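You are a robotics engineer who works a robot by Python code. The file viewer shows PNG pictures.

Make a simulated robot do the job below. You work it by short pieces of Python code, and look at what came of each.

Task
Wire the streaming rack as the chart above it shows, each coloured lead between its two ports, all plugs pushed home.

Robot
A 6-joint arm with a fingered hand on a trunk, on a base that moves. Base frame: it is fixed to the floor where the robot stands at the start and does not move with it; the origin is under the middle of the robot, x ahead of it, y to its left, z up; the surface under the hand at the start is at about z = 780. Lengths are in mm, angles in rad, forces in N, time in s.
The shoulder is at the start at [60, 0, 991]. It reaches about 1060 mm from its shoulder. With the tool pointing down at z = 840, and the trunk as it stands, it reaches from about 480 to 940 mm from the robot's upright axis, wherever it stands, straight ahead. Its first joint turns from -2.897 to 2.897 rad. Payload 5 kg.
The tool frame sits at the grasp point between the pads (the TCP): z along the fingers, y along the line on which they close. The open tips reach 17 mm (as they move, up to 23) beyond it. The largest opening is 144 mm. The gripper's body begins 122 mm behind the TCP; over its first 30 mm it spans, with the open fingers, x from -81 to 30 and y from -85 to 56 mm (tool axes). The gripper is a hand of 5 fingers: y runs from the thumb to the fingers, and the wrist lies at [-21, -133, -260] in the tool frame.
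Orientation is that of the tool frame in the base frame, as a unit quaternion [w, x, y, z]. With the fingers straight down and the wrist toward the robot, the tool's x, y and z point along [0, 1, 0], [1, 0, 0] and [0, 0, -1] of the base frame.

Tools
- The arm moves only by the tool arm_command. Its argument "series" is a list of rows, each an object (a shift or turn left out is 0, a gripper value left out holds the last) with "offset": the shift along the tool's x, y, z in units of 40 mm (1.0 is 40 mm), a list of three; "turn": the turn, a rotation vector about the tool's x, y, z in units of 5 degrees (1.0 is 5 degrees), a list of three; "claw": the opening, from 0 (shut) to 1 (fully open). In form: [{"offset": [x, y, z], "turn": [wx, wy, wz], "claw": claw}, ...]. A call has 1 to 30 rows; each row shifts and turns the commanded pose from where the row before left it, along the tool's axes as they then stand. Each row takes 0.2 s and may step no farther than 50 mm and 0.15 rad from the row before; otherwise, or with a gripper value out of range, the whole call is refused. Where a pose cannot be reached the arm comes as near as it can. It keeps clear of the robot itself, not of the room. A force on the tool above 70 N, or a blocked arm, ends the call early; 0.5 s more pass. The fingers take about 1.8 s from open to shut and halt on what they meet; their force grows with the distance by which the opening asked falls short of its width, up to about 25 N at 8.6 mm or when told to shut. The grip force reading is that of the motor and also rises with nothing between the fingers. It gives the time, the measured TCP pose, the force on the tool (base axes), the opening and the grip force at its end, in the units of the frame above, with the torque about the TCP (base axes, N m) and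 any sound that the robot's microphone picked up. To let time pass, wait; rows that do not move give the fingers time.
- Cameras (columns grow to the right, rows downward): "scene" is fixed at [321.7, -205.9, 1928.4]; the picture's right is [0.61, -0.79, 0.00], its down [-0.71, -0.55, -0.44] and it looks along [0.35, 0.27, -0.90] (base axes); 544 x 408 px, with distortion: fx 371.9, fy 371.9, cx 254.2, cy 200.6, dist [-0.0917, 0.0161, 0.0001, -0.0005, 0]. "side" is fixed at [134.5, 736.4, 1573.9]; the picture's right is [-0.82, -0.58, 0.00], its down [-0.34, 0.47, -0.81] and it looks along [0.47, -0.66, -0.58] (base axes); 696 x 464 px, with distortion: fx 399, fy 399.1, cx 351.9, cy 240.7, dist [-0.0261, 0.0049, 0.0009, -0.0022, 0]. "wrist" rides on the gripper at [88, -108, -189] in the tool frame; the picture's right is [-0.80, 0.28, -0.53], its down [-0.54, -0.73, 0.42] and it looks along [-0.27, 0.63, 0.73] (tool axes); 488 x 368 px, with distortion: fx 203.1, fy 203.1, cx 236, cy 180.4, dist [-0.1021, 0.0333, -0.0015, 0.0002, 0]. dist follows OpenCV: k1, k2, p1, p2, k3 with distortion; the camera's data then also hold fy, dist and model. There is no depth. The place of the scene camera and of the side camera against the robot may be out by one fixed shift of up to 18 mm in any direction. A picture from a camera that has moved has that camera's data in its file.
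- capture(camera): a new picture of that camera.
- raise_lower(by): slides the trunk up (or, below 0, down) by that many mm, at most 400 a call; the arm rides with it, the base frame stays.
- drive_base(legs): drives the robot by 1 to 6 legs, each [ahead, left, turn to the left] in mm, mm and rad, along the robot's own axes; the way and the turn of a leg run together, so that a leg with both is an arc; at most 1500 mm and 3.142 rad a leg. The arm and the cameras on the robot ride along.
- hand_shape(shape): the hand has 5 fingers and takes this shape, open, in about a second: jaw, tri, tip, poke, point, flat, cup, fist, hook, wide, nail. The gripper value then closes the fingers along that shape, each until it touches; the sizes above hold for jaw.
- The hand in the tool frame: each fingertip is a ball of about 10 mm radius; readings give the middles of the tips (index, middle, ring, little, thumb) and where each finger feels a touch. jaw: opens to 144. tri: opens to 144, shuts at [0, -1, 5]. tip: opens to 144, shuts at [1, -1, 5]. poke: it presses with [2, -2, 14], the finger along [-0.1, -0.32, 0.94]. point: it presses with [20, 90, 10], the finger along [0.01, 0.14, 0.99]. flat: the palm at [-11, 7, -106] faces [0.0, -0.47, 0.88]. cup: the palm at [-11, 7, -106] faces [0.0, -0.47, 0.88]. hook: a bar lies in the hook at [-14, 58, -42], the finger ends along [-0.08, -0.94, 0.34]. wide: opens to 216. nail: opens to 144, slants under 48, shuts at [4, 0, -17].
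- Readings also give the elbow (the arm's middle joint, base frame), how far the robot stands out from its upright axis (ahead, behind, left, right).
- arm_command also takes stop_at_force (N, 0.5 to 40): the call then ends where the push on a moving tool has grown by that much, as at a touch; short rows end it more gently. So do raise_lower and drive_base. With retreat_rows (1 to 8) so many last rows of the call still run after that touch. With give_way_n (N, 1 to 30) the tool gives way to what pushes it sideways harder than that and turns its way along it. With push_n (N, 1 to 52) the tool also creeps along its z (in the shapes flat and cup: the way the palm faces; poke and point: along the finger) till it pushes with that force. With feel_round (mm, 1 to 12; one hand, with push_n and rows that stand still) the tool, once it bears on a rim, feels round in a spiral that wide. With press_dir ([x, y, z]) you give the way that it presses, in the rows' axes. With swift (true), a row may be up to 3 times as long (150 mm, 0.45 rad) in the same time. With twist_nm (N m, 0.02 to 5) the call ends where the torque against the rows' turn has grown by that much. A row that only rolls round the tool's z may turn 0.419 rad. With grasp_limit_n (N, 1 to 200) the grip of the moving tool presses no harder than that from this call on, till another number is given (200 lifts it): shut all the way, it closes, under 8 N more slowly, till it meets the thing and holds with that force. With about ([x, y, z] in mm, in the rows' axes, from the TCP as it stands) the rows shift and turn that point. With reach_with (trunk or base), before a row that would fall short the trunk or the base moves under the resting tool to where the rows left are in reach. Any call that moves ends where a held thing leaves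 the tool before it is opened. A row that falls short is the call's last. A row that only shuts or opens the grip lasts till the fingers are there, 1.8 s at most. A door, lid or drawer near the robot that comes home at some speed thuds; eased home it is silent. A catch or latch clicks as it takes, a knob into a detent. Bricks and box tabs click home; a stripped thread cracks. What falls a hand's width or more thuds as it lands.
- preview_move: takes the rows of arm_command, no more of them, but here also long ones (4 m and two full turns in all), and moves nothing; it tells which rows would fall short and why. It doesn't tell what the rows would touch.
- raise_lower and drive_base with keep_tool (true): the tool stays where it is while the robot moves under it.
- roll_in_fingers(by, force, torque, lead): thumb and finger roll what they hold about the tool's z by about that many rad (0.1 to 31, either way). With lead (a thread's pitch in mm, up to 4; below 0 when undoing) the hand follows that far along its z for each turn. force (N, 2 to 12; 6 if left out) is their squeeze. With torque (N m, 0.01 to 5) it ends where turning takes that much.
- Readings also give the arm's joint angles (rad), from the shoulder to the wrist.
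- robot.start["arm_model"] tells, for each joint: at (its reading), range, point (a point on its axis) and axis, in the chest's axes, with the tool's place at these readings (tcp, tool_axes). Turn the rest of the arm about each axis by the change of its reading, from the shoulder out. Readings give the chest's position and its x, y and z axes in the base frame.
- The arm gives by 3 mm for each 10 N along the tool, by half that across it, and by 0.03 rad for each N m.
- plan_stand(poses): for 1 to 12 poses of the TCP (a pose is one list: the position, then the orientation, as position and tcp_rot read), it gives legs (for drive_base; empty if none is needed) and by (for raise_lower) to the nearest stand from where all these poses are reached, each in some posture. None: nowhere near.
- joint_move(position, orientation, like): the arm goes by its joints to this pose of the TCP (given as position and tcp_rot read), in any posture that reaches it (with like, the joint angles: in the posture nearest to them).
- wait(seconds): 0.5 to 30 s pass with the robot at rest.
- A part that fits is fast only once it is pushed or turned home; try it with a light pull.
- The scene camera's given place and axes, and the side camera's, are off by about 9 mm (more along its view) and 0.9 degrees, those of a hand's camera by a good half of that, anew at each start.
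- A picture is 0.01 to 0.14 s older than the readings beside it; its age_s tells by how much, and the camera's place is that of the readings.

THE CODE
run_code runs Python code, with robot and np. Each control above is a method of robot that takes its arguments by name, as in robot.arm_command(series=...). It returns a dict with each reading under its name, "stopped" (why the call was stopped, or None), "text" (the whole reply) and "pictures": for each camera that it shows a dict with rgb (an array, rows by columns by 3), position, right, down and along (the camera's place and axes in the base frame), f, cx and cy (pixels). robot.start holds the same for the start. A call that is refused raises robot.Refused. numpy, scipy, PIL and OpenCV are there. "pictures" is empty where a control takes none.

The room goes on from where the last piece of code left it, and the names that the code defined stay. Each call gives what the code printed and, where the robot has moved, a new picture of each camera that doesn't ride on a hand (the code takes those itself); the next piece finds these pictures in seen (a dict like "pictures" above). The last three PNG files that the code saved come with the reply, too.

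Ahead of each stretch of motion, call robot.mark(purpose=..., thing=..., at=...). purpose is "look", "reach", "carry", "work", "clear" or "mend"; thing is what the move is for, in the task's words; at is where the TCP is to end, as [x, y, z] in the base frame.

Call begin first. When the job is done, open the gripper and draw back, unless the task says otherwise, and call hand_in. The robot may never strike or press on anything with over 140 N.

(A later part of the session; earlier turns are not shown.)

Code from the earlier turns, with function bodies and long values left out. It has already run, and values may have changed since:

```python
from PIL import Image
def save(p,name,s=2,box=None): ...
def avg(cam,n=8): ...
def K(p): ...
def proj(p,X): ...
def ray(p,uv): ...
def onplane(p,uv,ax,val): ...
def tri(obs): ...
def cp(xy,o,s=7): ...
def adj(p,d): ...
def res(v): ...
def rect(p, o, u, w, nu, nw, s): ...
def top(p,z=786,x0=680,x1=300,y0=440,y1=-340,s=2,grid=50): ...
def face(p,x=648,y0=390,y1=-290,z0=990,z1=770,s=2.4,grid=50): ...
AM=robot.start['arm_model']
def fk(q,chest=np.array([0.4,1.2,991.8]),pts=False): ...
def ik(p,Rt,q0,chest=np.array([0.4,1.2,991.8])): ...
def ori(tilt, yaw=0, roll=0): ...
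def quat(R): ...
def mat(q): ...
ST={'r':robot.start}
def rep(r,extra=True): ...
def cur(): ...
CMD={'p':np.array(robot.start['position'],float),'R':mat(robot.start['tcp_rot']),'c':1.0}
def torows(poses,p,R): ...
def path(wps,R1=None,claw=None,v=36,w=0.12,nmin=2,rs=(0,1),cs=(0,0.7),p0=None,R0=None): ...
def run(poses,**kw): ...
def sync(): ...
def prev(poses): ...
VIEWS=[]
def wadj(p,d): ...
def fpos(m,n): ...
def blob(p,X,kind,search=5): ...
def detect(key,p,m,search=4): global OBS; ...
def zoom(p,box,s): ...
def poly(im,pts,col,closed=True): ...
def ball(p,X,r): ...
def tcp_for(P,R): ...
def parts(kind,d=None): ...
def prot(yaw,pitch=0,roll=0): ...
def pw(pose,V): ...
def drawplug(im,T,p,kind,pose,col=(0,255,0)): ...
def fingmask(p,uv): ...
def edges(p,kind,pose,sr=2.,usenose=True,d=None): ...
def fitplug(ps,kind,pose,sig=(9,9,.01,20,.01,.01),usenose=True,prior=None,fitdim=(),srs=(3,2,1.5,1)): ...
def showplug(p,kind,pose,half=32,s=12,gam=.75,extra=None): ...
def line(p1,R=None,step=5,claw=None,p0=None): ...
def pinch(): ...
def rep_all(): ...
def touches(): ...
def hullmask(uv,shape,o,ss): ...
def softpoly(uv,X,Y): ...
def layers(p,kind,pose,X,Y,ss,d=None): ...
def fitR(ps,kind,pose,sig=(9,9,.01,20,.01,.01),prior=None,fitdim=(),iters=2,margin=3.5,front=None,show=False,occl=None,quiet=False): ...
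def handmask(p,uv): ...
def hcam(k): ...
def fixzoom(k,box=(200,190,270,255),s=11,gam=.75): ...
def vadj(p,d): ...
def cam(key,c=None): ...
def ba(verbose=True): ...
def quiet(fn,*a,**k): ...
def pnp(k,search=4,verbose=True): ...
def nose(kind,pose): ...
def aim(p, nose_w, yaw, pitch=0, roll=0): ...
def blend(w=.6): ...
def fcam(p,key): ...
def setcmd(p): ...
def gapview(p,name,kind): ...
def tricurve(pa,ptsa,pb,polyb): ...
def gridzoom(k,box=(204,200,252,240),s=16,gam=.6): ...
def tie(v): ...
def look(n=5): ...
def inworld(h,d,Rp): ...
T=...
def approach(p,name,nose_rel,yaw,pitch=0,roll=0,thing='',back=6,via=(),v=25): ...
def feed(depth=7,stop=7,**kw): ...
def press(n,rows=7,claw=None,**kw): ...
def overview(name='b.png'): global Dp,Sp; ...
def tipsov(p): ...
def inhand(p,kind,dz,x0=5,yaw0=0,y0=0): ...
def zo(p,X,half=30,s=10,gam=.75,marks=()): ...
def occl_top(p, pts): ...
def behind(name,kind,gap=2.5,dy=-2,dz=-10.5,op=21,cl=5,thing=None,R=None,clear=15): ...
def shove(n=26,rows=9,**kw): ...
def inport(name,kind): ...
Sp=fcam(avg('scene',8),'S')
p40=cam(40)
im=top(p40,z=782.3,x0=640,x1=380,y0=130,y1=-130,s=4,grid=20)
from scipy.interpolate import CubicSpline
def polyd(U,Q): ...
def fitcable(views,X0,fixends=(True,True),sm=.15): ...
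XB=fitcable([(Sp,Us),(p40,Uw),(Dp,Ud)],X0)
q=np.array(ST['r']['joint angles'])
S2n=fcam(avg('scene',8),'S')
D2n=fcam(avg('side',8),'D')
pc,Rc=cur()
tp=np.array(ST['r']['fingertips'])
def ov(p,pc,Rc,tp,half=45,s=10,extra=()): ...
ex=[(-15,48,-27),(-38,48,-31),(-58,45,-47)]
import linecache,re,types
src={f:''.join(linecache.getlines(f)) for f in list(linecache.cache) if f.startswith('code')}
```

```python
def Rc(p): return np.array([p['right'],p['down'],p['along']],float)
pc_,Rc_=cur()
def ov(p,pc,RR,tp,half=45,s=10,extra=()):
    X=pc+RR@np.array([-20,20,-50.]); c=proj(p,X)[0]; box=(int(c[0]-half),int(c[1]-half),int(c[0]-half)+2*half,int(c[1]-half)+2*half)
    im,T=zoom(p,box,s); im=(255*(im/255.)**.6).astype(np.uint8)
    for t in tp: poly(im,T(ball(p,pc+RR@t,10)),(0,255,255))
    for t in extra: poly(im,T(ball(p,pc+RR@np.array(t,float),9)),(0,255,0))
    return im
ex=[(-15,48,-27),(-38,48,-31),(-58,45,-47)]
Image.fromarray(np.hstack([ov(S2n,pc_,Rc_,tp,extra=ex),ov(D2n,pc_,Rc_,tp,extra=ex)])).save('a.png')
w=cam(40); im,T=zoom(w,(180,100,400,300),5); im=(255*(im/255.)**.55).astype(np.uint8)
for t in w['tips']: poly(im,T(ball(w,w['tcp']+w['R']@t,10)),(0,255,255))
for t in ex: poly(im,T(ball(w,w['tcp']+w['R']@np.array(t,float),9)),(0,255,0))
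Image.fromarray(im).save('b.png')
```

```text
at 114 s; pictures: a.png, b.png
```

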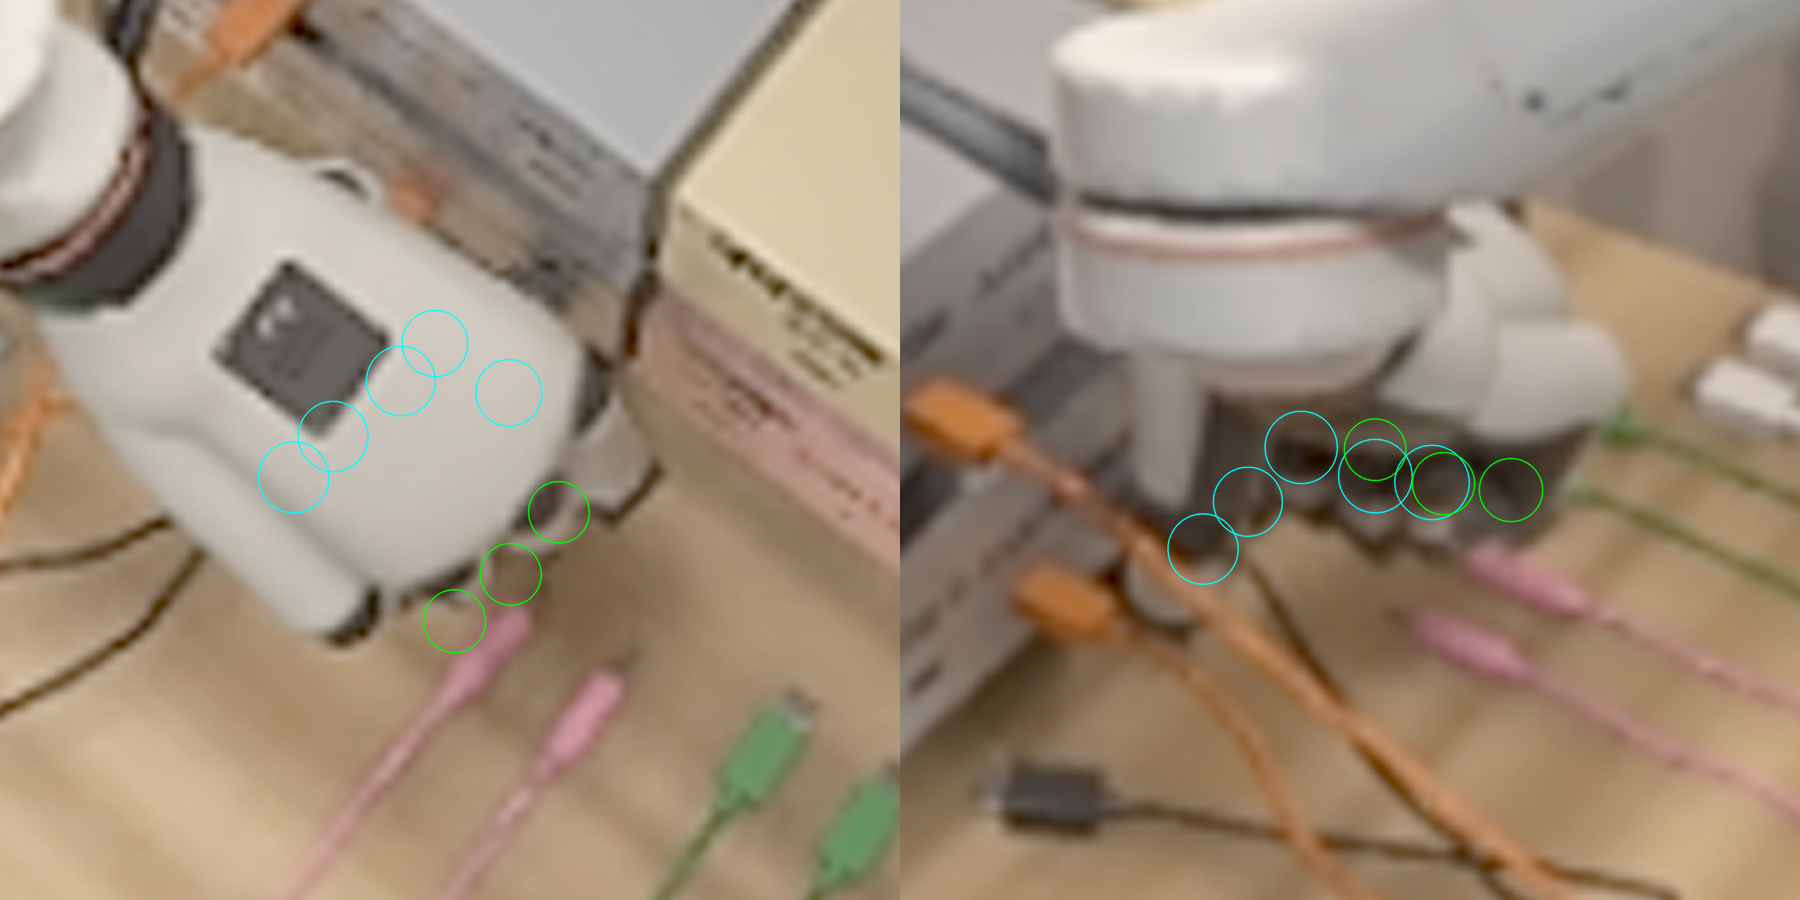

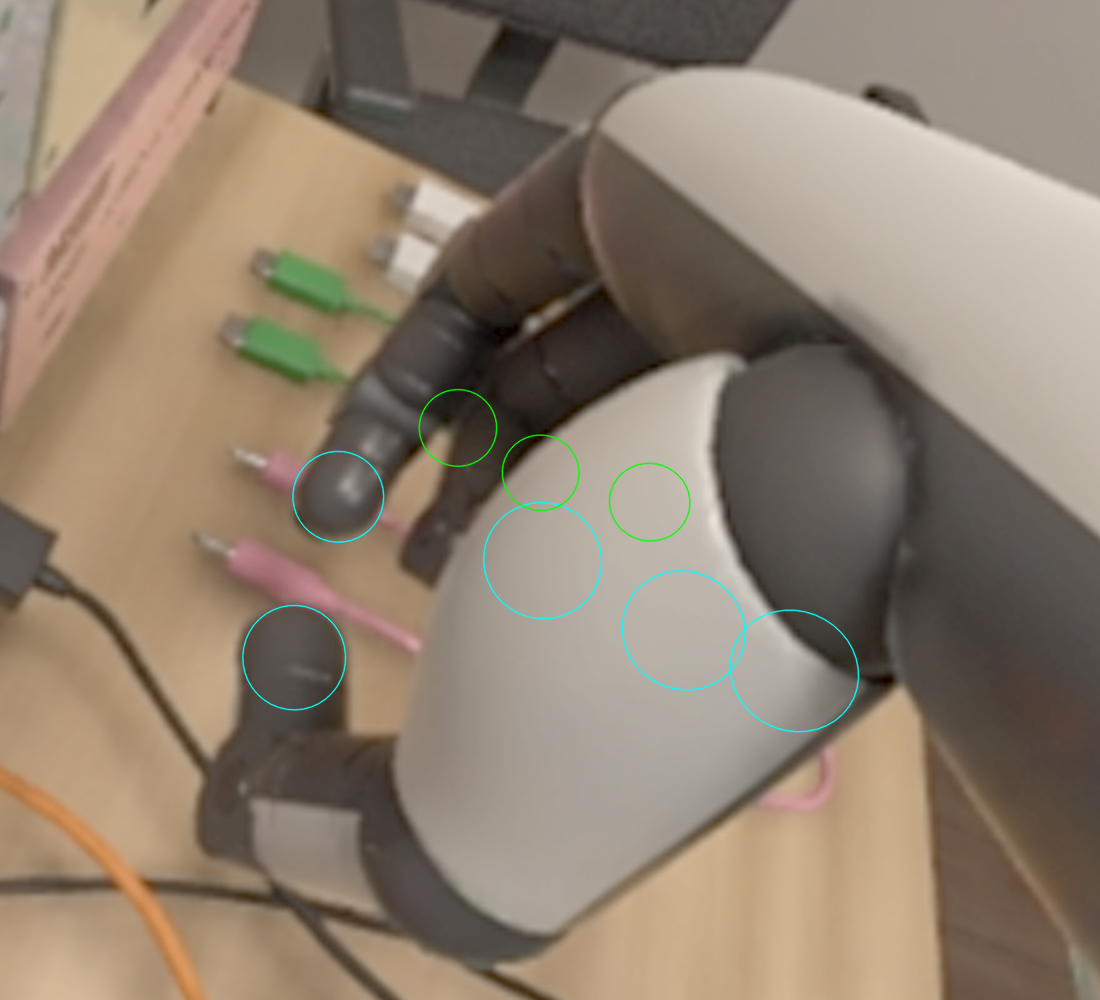

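```python
def loaded():
    sync(); F=np.array(ST['r']['contact_force'],float); CMD['p']=CMD['p']-F*np.array([.26,.3,.2])
bk=fitR([p40],'hdmi',[608,57,785.6,25,0,0])
loaded(); p0=CMD['p'].copy(); R30=ori(30,0)
robot.mark(purpose='reach',thing='black lead, second plug',at=[570.,-48.,795.])
r=run([(p0-[8,0,0],CMD['R'],None),(p0-[18,0,0],CMD['R'],20/140)]+path([p0+[-26,-2,14],[572,-38,842],[570,-52,818],[570,-50,795]],R30,claw=25/140,v=22,p0=p0-[18,0,0],rs=(0.1,.9)))
k=look(6); p=pnp(k)
Image.fromarray(np.hstack([gapview(p,'mUB','usb'),gapview(p,'mVID','hdmi')])).save('a.png'); save(VIEWS[k],'b.png',2.5)
```

```text
hdmi pose [606.78  56.66 785.6   23.6   -0.     0.  ] sd [0.05 0.04 0.01 0.17 0.01 0.01] rms 1.71 {}
t 116.5 p [571.8, -49.2, 796.2] F [0.1, 0.7, 0.2] T [-0.01, -0.02, -0.01] open 23.7 grip 0.0 stop None
  > joints allow a turn about the tool's z of: [4.363, -0.524]
   meas-cmd [1.8 0.8 1.2] deg [ 0.18 -0.13  0.64] tips [3.6, 22.3, -14.7] [3.1, -24.3, -17.3]
pnp 42 16 d [0.53 0.37 0.18] sd [0.12 0.09 0.08] rms 0.20 true tcp [571.31 -49.78 795.85] cmd [570. -50. 795.]
at 116 s; pictures: scene, side, a.png, b.png
```

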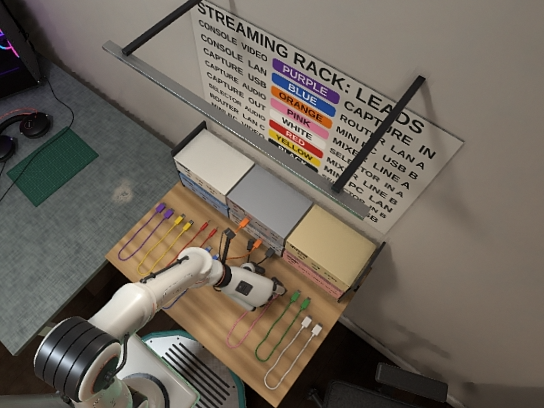

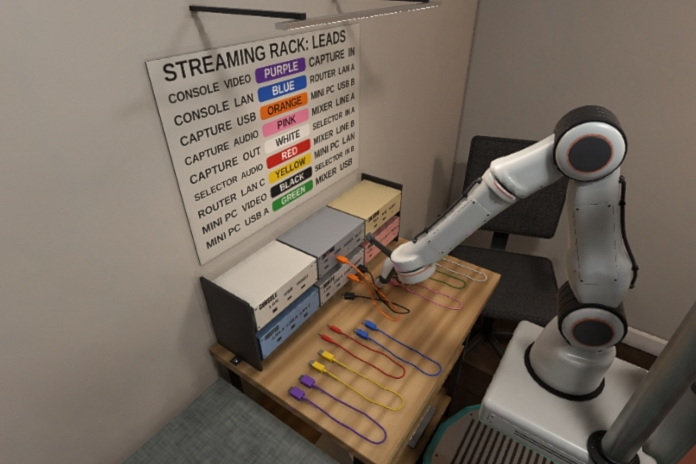

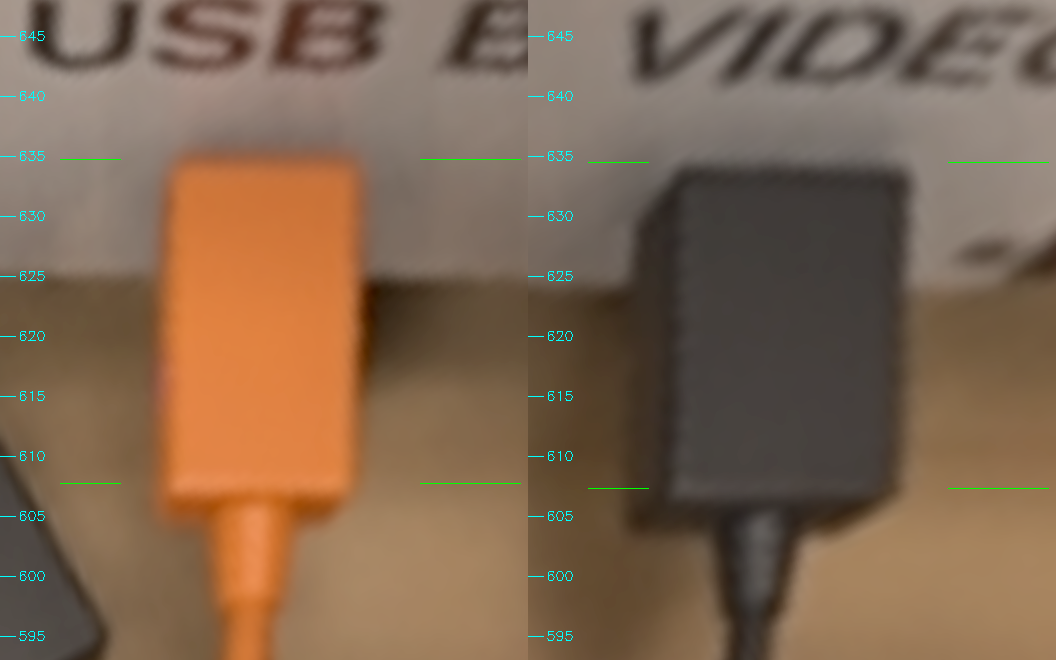

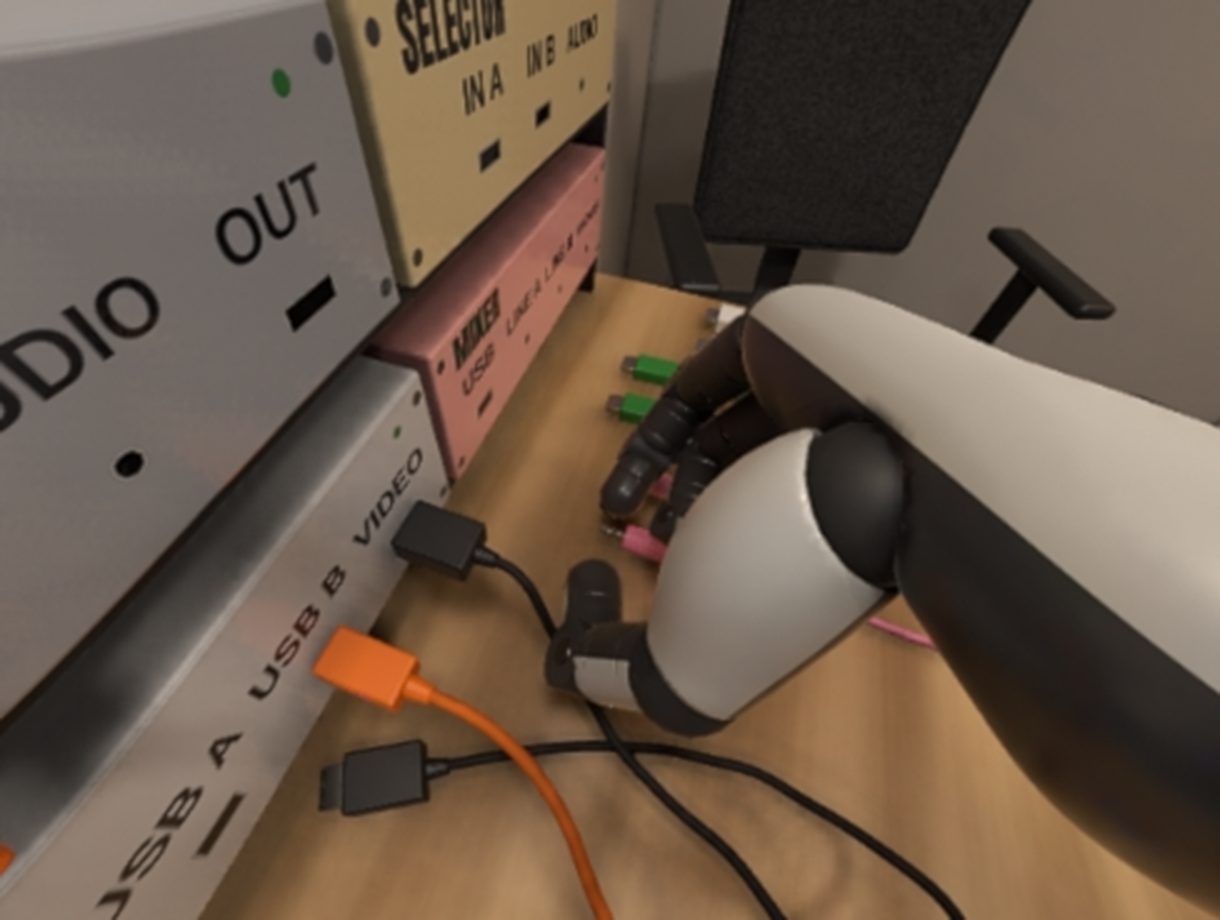

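```python
Sp=fcam(avg('scene',8),'S'); Dp=fcam(avg('side',8),'D')
def ovc(p,X,half,s,C=None,gam=.6,balls=()):
    c=proj(p,X)[0]; box=(int(c[0]-half),int(c[1]-half),int(c[0]-half)+2*half,int(c[1]-half)+2*half)
    im,T=zoom(p,box,s); im=(255*(im/255.)**gam).astype(np.uint8)
    if C is not None: poly(im,T(proj(p,C)),(0,255,0),False)
    for b_,r_ in balls: poly(im,T(ball(p,b_,r_)),(0,255,255))
    return im
CB=CubicSpline(np.linspace(0,1,14),XB)(np.linspace(0,1,80))
J=p['tcp']+p['R']@np.array([3,-53,-30.]); print(J)
Image.fromarray(np.hstack([ovc(Dp,[560,0,820],36,12,CB,balls=[(J,12)]),ovc(p,[560,0,820],54,8,CB,balls=[(J,12)])])).save('a.png')
```

```text
[558.27   3.   823.46]
at 116 s; pictures: a.png
```

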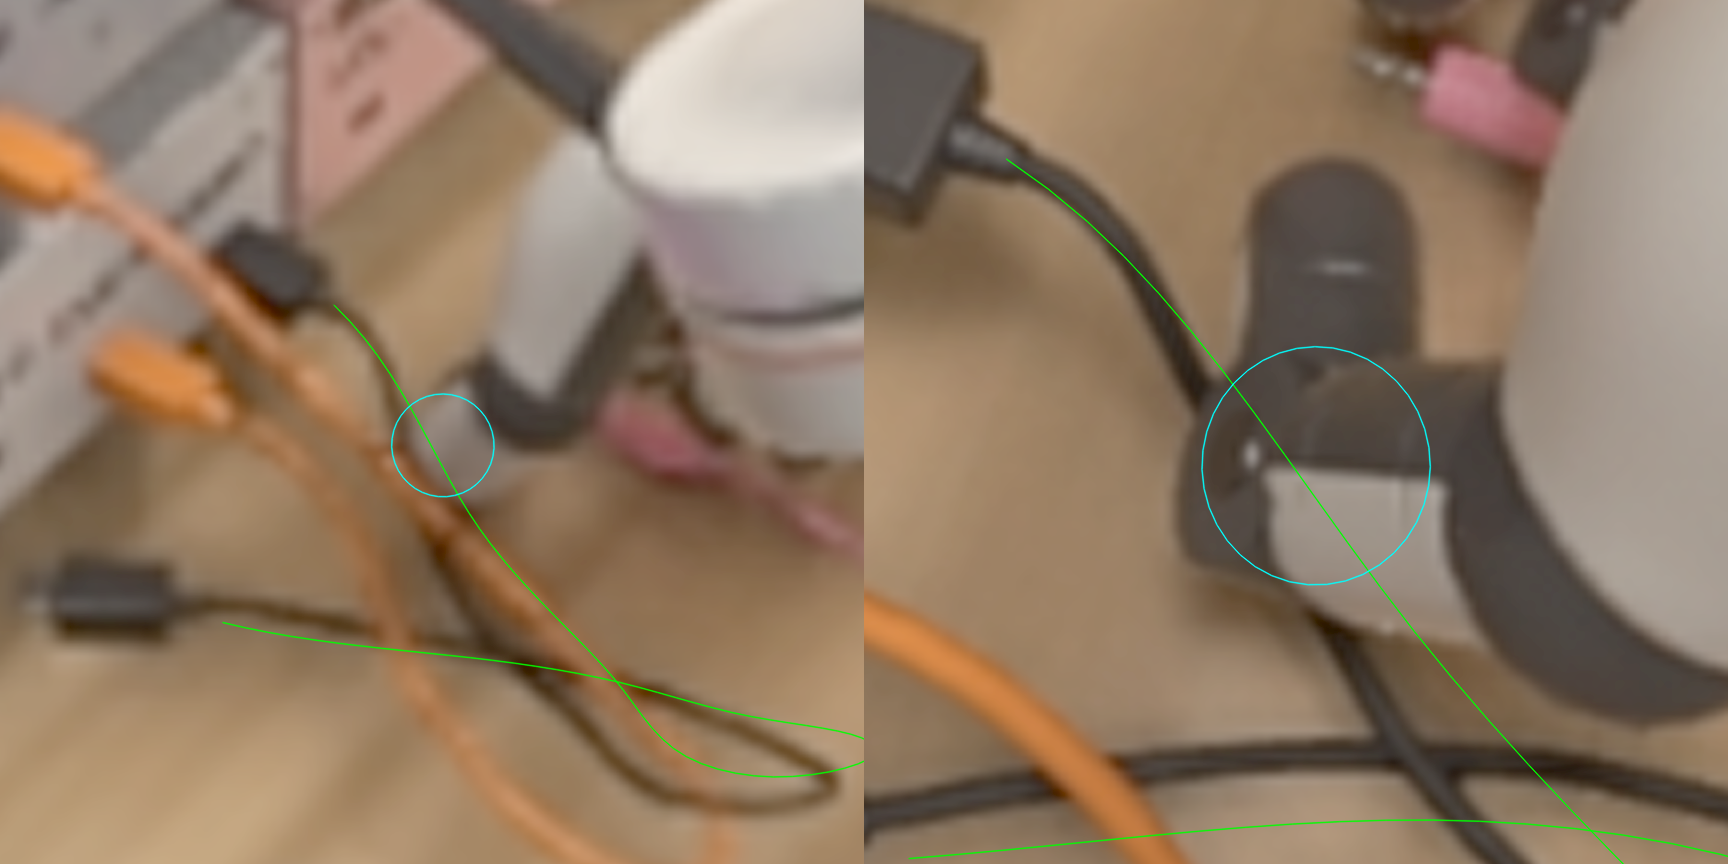

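```python
setcmd(p)
robot.mark(purpose='reach',thing='black lead, second plug',at=[578.,30.,787.])
r=run(path([[577,-66,792],[579,-66,786.5],[579,-45,786],[578,-10,786],[576,25,787]],R30,v=10),stop_at_force=7)
k=look(6); p=pnp(k)
save(VIEWS[k],'b.png',2.5)
Dp=fcam(avg('side',8),'D'); Image.fromarray(ovc(Dp,[560,40,820],50,10)).save('a.png')
```

```text
t 121.8 p [576.9, 25.7, 786.5] F [-0.1, -1.1, 0.0] T [0.03, 0.01, -0.01] open 24.4 grip 0.1 stop None
  > joints allow a turn about the tool's z of: [2.094, -0.873]
   meas-cmd [ 0.9  0.7 -0.5] deg [0.11 0.09 0.03] tips [3.6, 22.3, -14.7] [3.9, -23.5, -17.8]
pnp 43 15 d [ 0.19 -0.8   0.5 ] sd [0.1  0.05 0.08] rms 0.20 true tcp [576.29  25.33 786.69] cmd [576.  25. 787.]
at 122 s; pictures: scene, side, b.png, a.png
```

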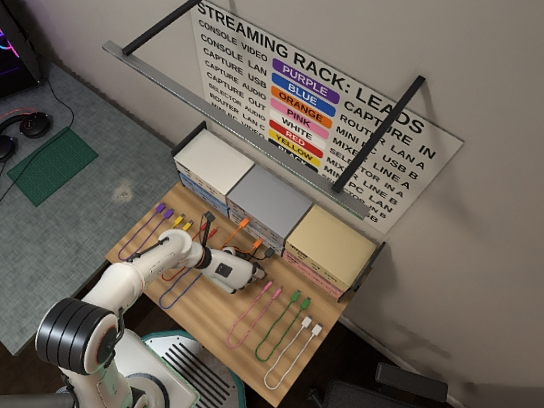

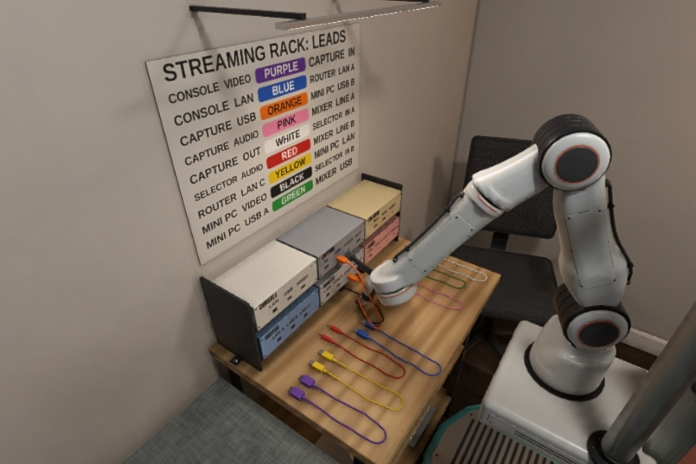

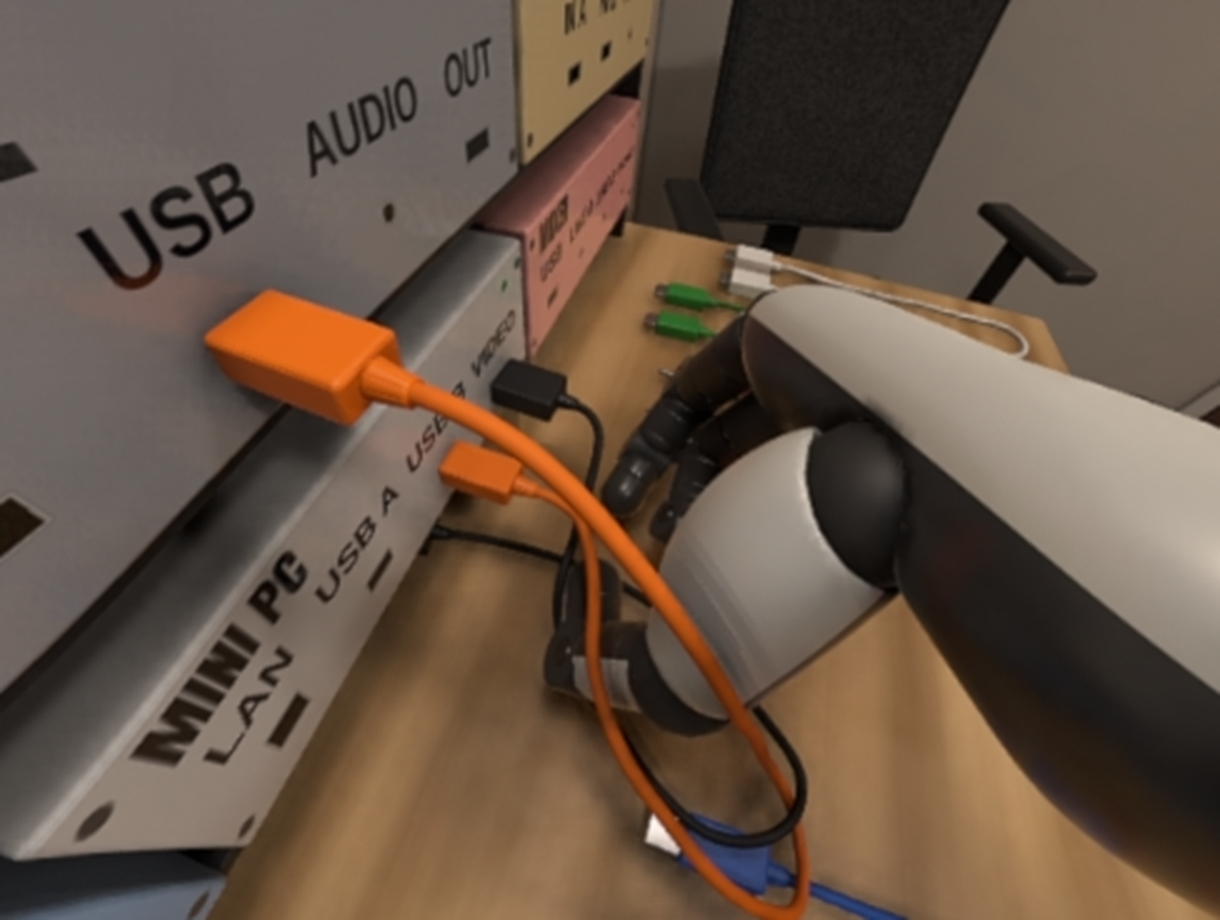

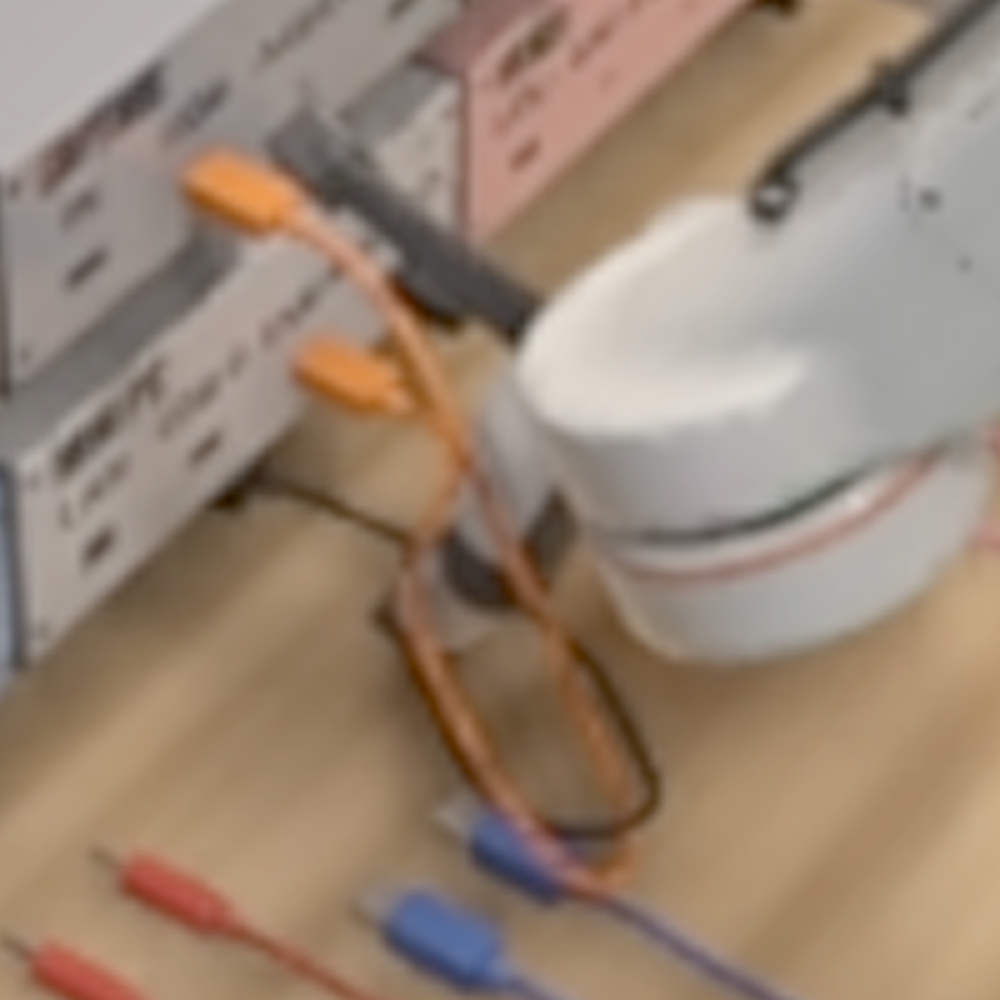

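```python
im=top(p,z=782.5,x0=690,x1=520,y0=110,y1=-60,s=6,grid=10); im=(255*(im/255.)**.7).astype(np.uint8)
Image.fromarray(im).save('a.png')
```

```text
at 122 s; pictures: a.png
```

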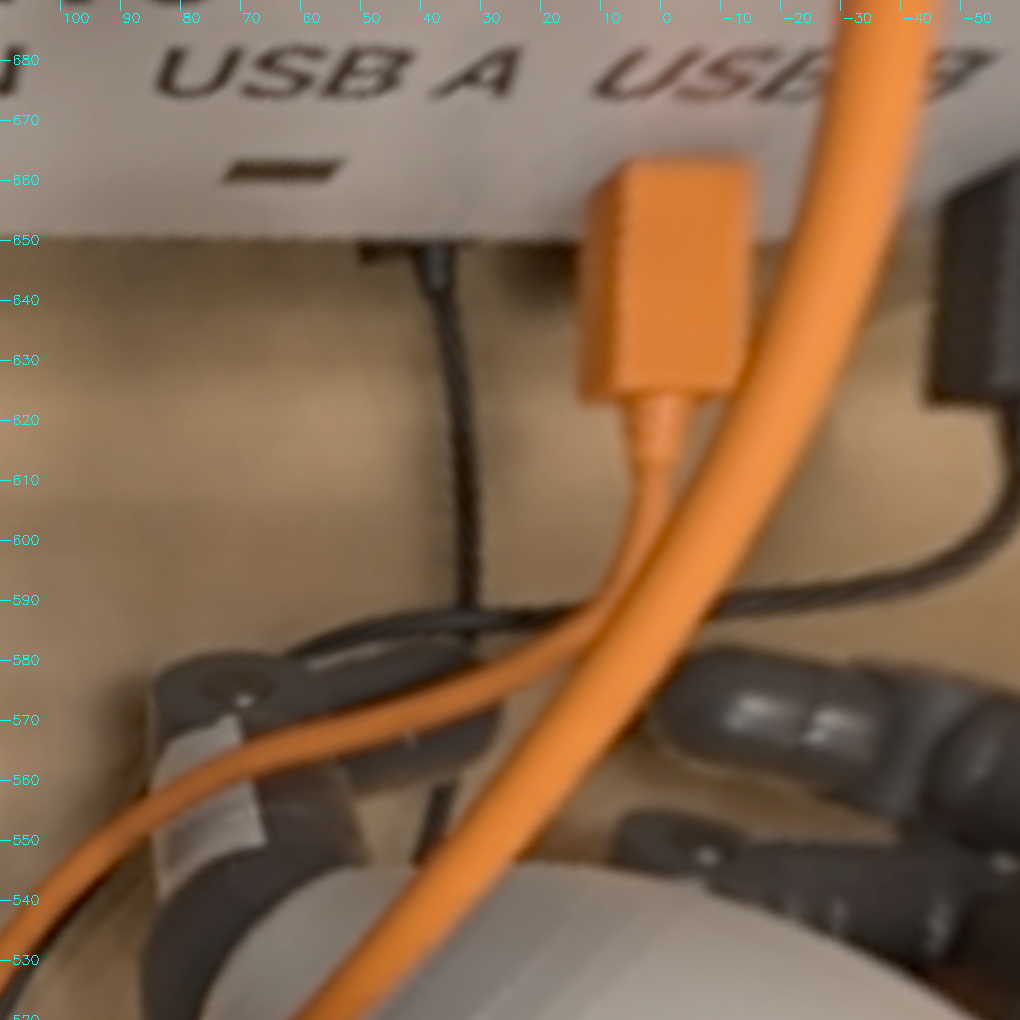

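```python
setcmd(p)
robot.mark(purpose='mend',thing='black lead, drawing its second plug out from under the rack',at=[576.,-50.,778.])
r=run(line([576,31,775],R30,step=2.5,claw=22/140),stop_at_force=3); touches()
```

```text
t 123.8 p [576.1, 31.6, 776.0] F [0.4, -1.1, 0.9] T [0.06, 0.01, 0.02] open 22.2 grip 0.0 stop stopped in row 6: the force on the tool changed by as much as was asked; the commanded pose now lies on the row's line, as far along as the tool got
  > joints allow a turn about the tool's z of: [2.094, -0.873]
  > stopped in row 6: the force on the tool changed by as much as was asked; the commanded pose now lies on the row's line, as far along as the tool got
   meas-cmd [0.1 0.6 1. ] deg [-0.05 -0.13 -0.25] tips [2.7, 21.9, -16.4] [3.0, -23.5, -17.5]
at 124 s; pictures: scene, side
```

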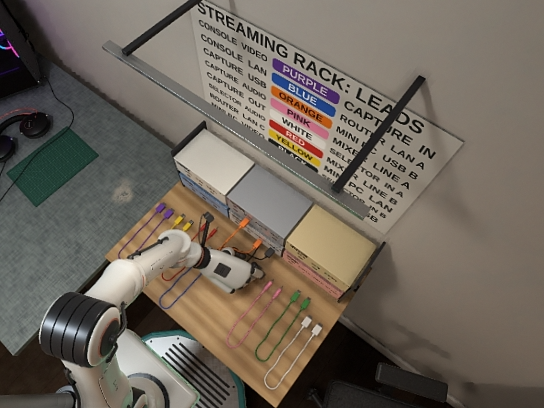

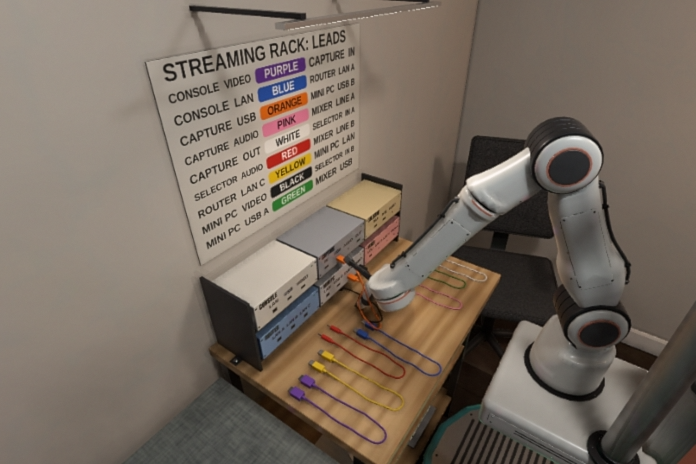

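```python
sync()
r=run(path([[577,10,777.3],[582,-15,777.3],[586,-38,777.3]],R30,v=10),stop_at_force=8); touches()
k=look(6); p=pnp(k)
save(VIEWS[k],'b.png',2.5)
im=top(p,z=784,x0=680,x1=500,y0=80,y1=-110,s=5,grid=10); im=(255*(im/255.)**.7).astype(np.uint8)
Image.fromarray(im).save('a.png')
```

```text
t 127.3 p [587.2, -39.2, 776.4] F [-0.7, 0.1, 0.4] T [-0.01, -0.04, 0.03] open 22.3 grip 0.1 stop None
  > joints allow a turn about the tool's z of: [4.538, -0.873]
   meas-cmd [ 1.2 -1.2 -0.9] deg [-0.08 -0.13 -0.14] tips [2.7, 21.9, -16.4] [3.0, -23.5, -17.5]
pnp 44 13 d [ 1.14 -0.59 -0.14] sd [0.11 0.08 0.06] rms 0.16 true tcp [586.73 -39.74 777.11] cmd [586.  -38.  777.3]
at 127 s; pictures: scene, side, b.png, a.png
```

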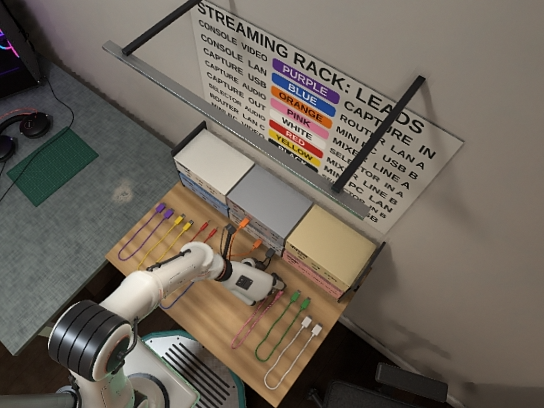

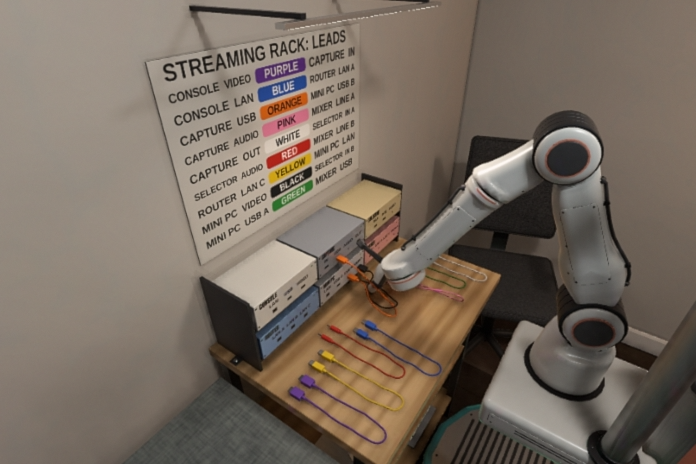

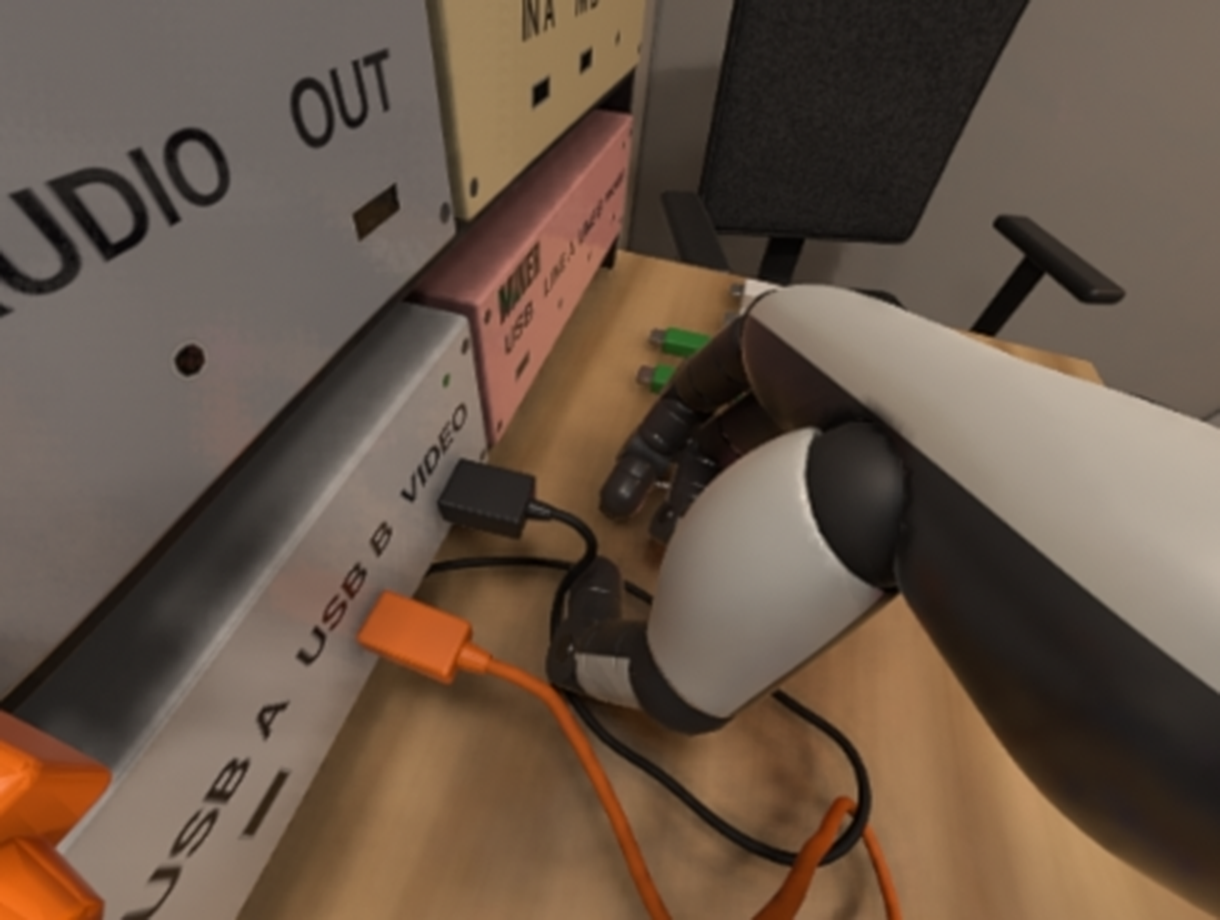

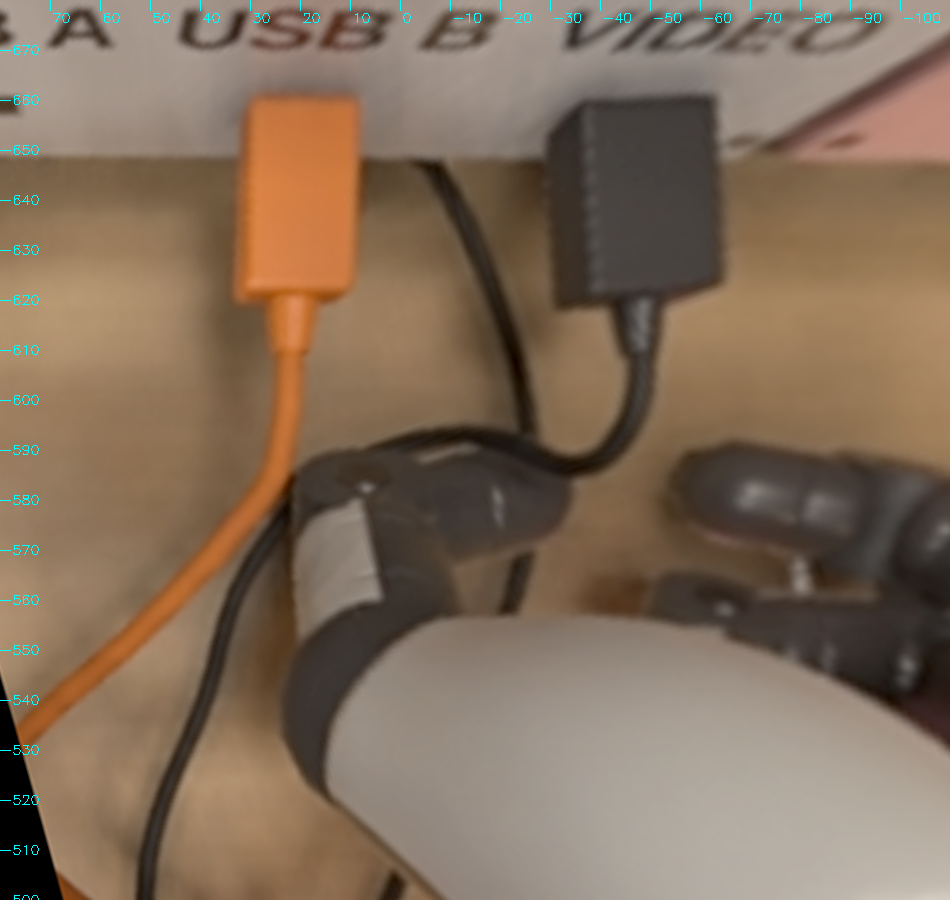

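```python
setcmd(p)
robot.mark(purpose='mend',thing='black lead, drawing its second plug out from under the rack',at=[510.,-58.,790.])
r=run([(np.array([586,-31,776.5]),R30,None),(np.array([586,-30,776.3]),R30,0.)],grasp_limit_n=10); touches()
k=look(4); save(VIEWS[k],'b.png',2.5)
```

```text
t 128.3 p [585.2, -29.9, 775.7] F [-0.1, -0.2, 0.2] T [-0.01, 0.04, -0.02] open 9.7 grip 0.1 stop None
  > joints allow a turn about the tool's z of: [4.538, -0.873]
   meas-cmd [-0.8  0.1 -0.6] deg [-0.23 -0.02  0.41] tips [5.4, 14.3, -15.3] [3.3, -16.9, -18.3]
at 128 s; pictures: scene, side, b.png
```

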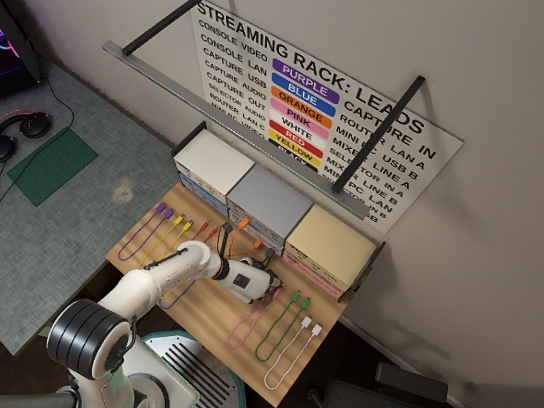

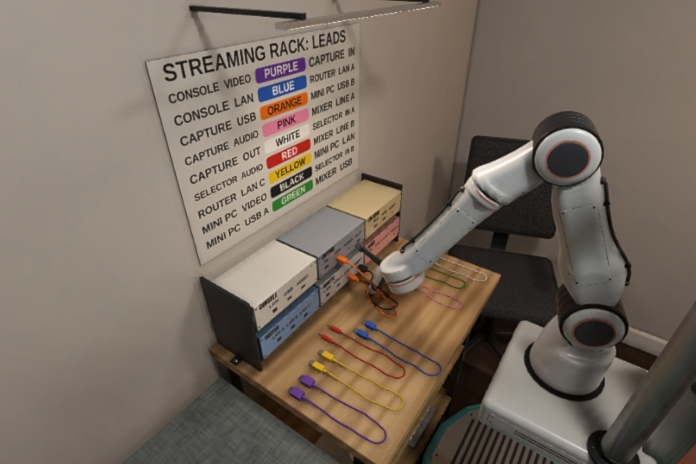

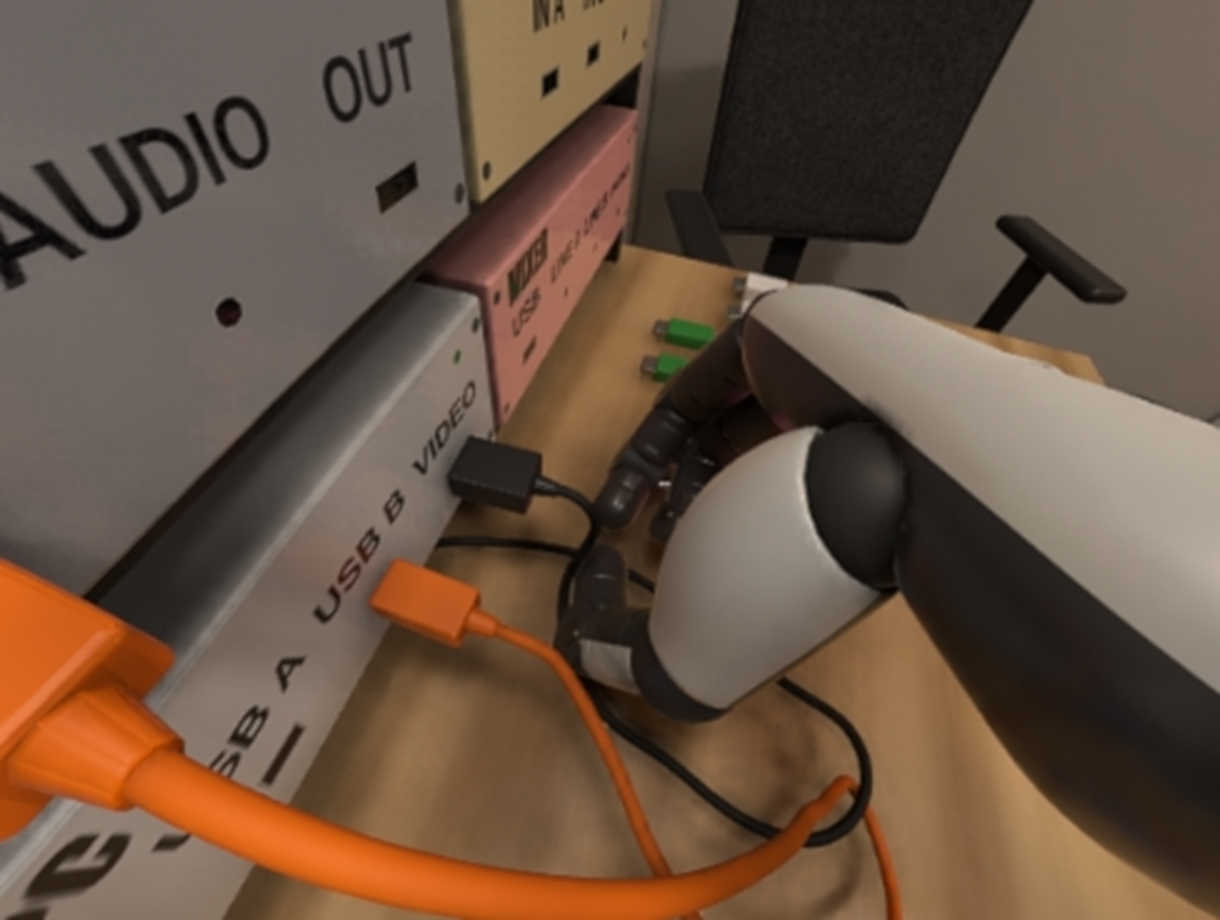

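```python
r=run([(CMD['p'],R30,0.)]*3); touches()
r=run(path([[584,-36,783],[576,-70,792],[555,-80,793],[515,-62,792]],R30,v=16)); touches()
k=look(6); p=pnp(k)
save(VIEWS[k],'b.png',2.5)
im=top(p,z=785,x0=660,x1=480,y0=60,y1=-130,s=5,grid=10); im=(255*(im/255.)**.7).astype(np.uint8)
Image.fromarray(im).save('a.png')
```

```text
t 129.9 p [585.2, -30.0, 775.4] F [-0.6, 0.3, 0.5] T [-0.02, -0.04, 0.01] open 0.0 grip 5.0 stop None
  > mean force: [-0.07, 0.24, 0.95]
  > joints allow a turn about the tool's z of: [4.538, -0.873]
   meas-cmd [-0.8  0.  -0.9] deg [-0.23 -0.02  0.41] tips [6.5, 6.1, -15.1] [2.8, -11.6, -17.0]
t 132.2 p [513.9, -61.9, 791.9] F [-0.4, -0.1, 0.3] T [0.0, -0.04, -0.04] open 0.0 grip 10.1 stop None
  > joints allow a turn about the tool's z of: [4.014, 0.0]
   meas-cmd [-1.1  0.1 -0.1] deg [-0.14 -0.02  0.08] tips [5.2, 5.9, -14.3] [2.8, -11.6, -17.0]
pnp 46 14 d [ 0.66  0.32 -0.43] sd [0.16 0.13 0.13] rms 0.14 true tcp [514.33 -62.11 792.73] cmd [515. -62. 792.]
at 132 s; pictures: scene, side, b.png, a.png
```

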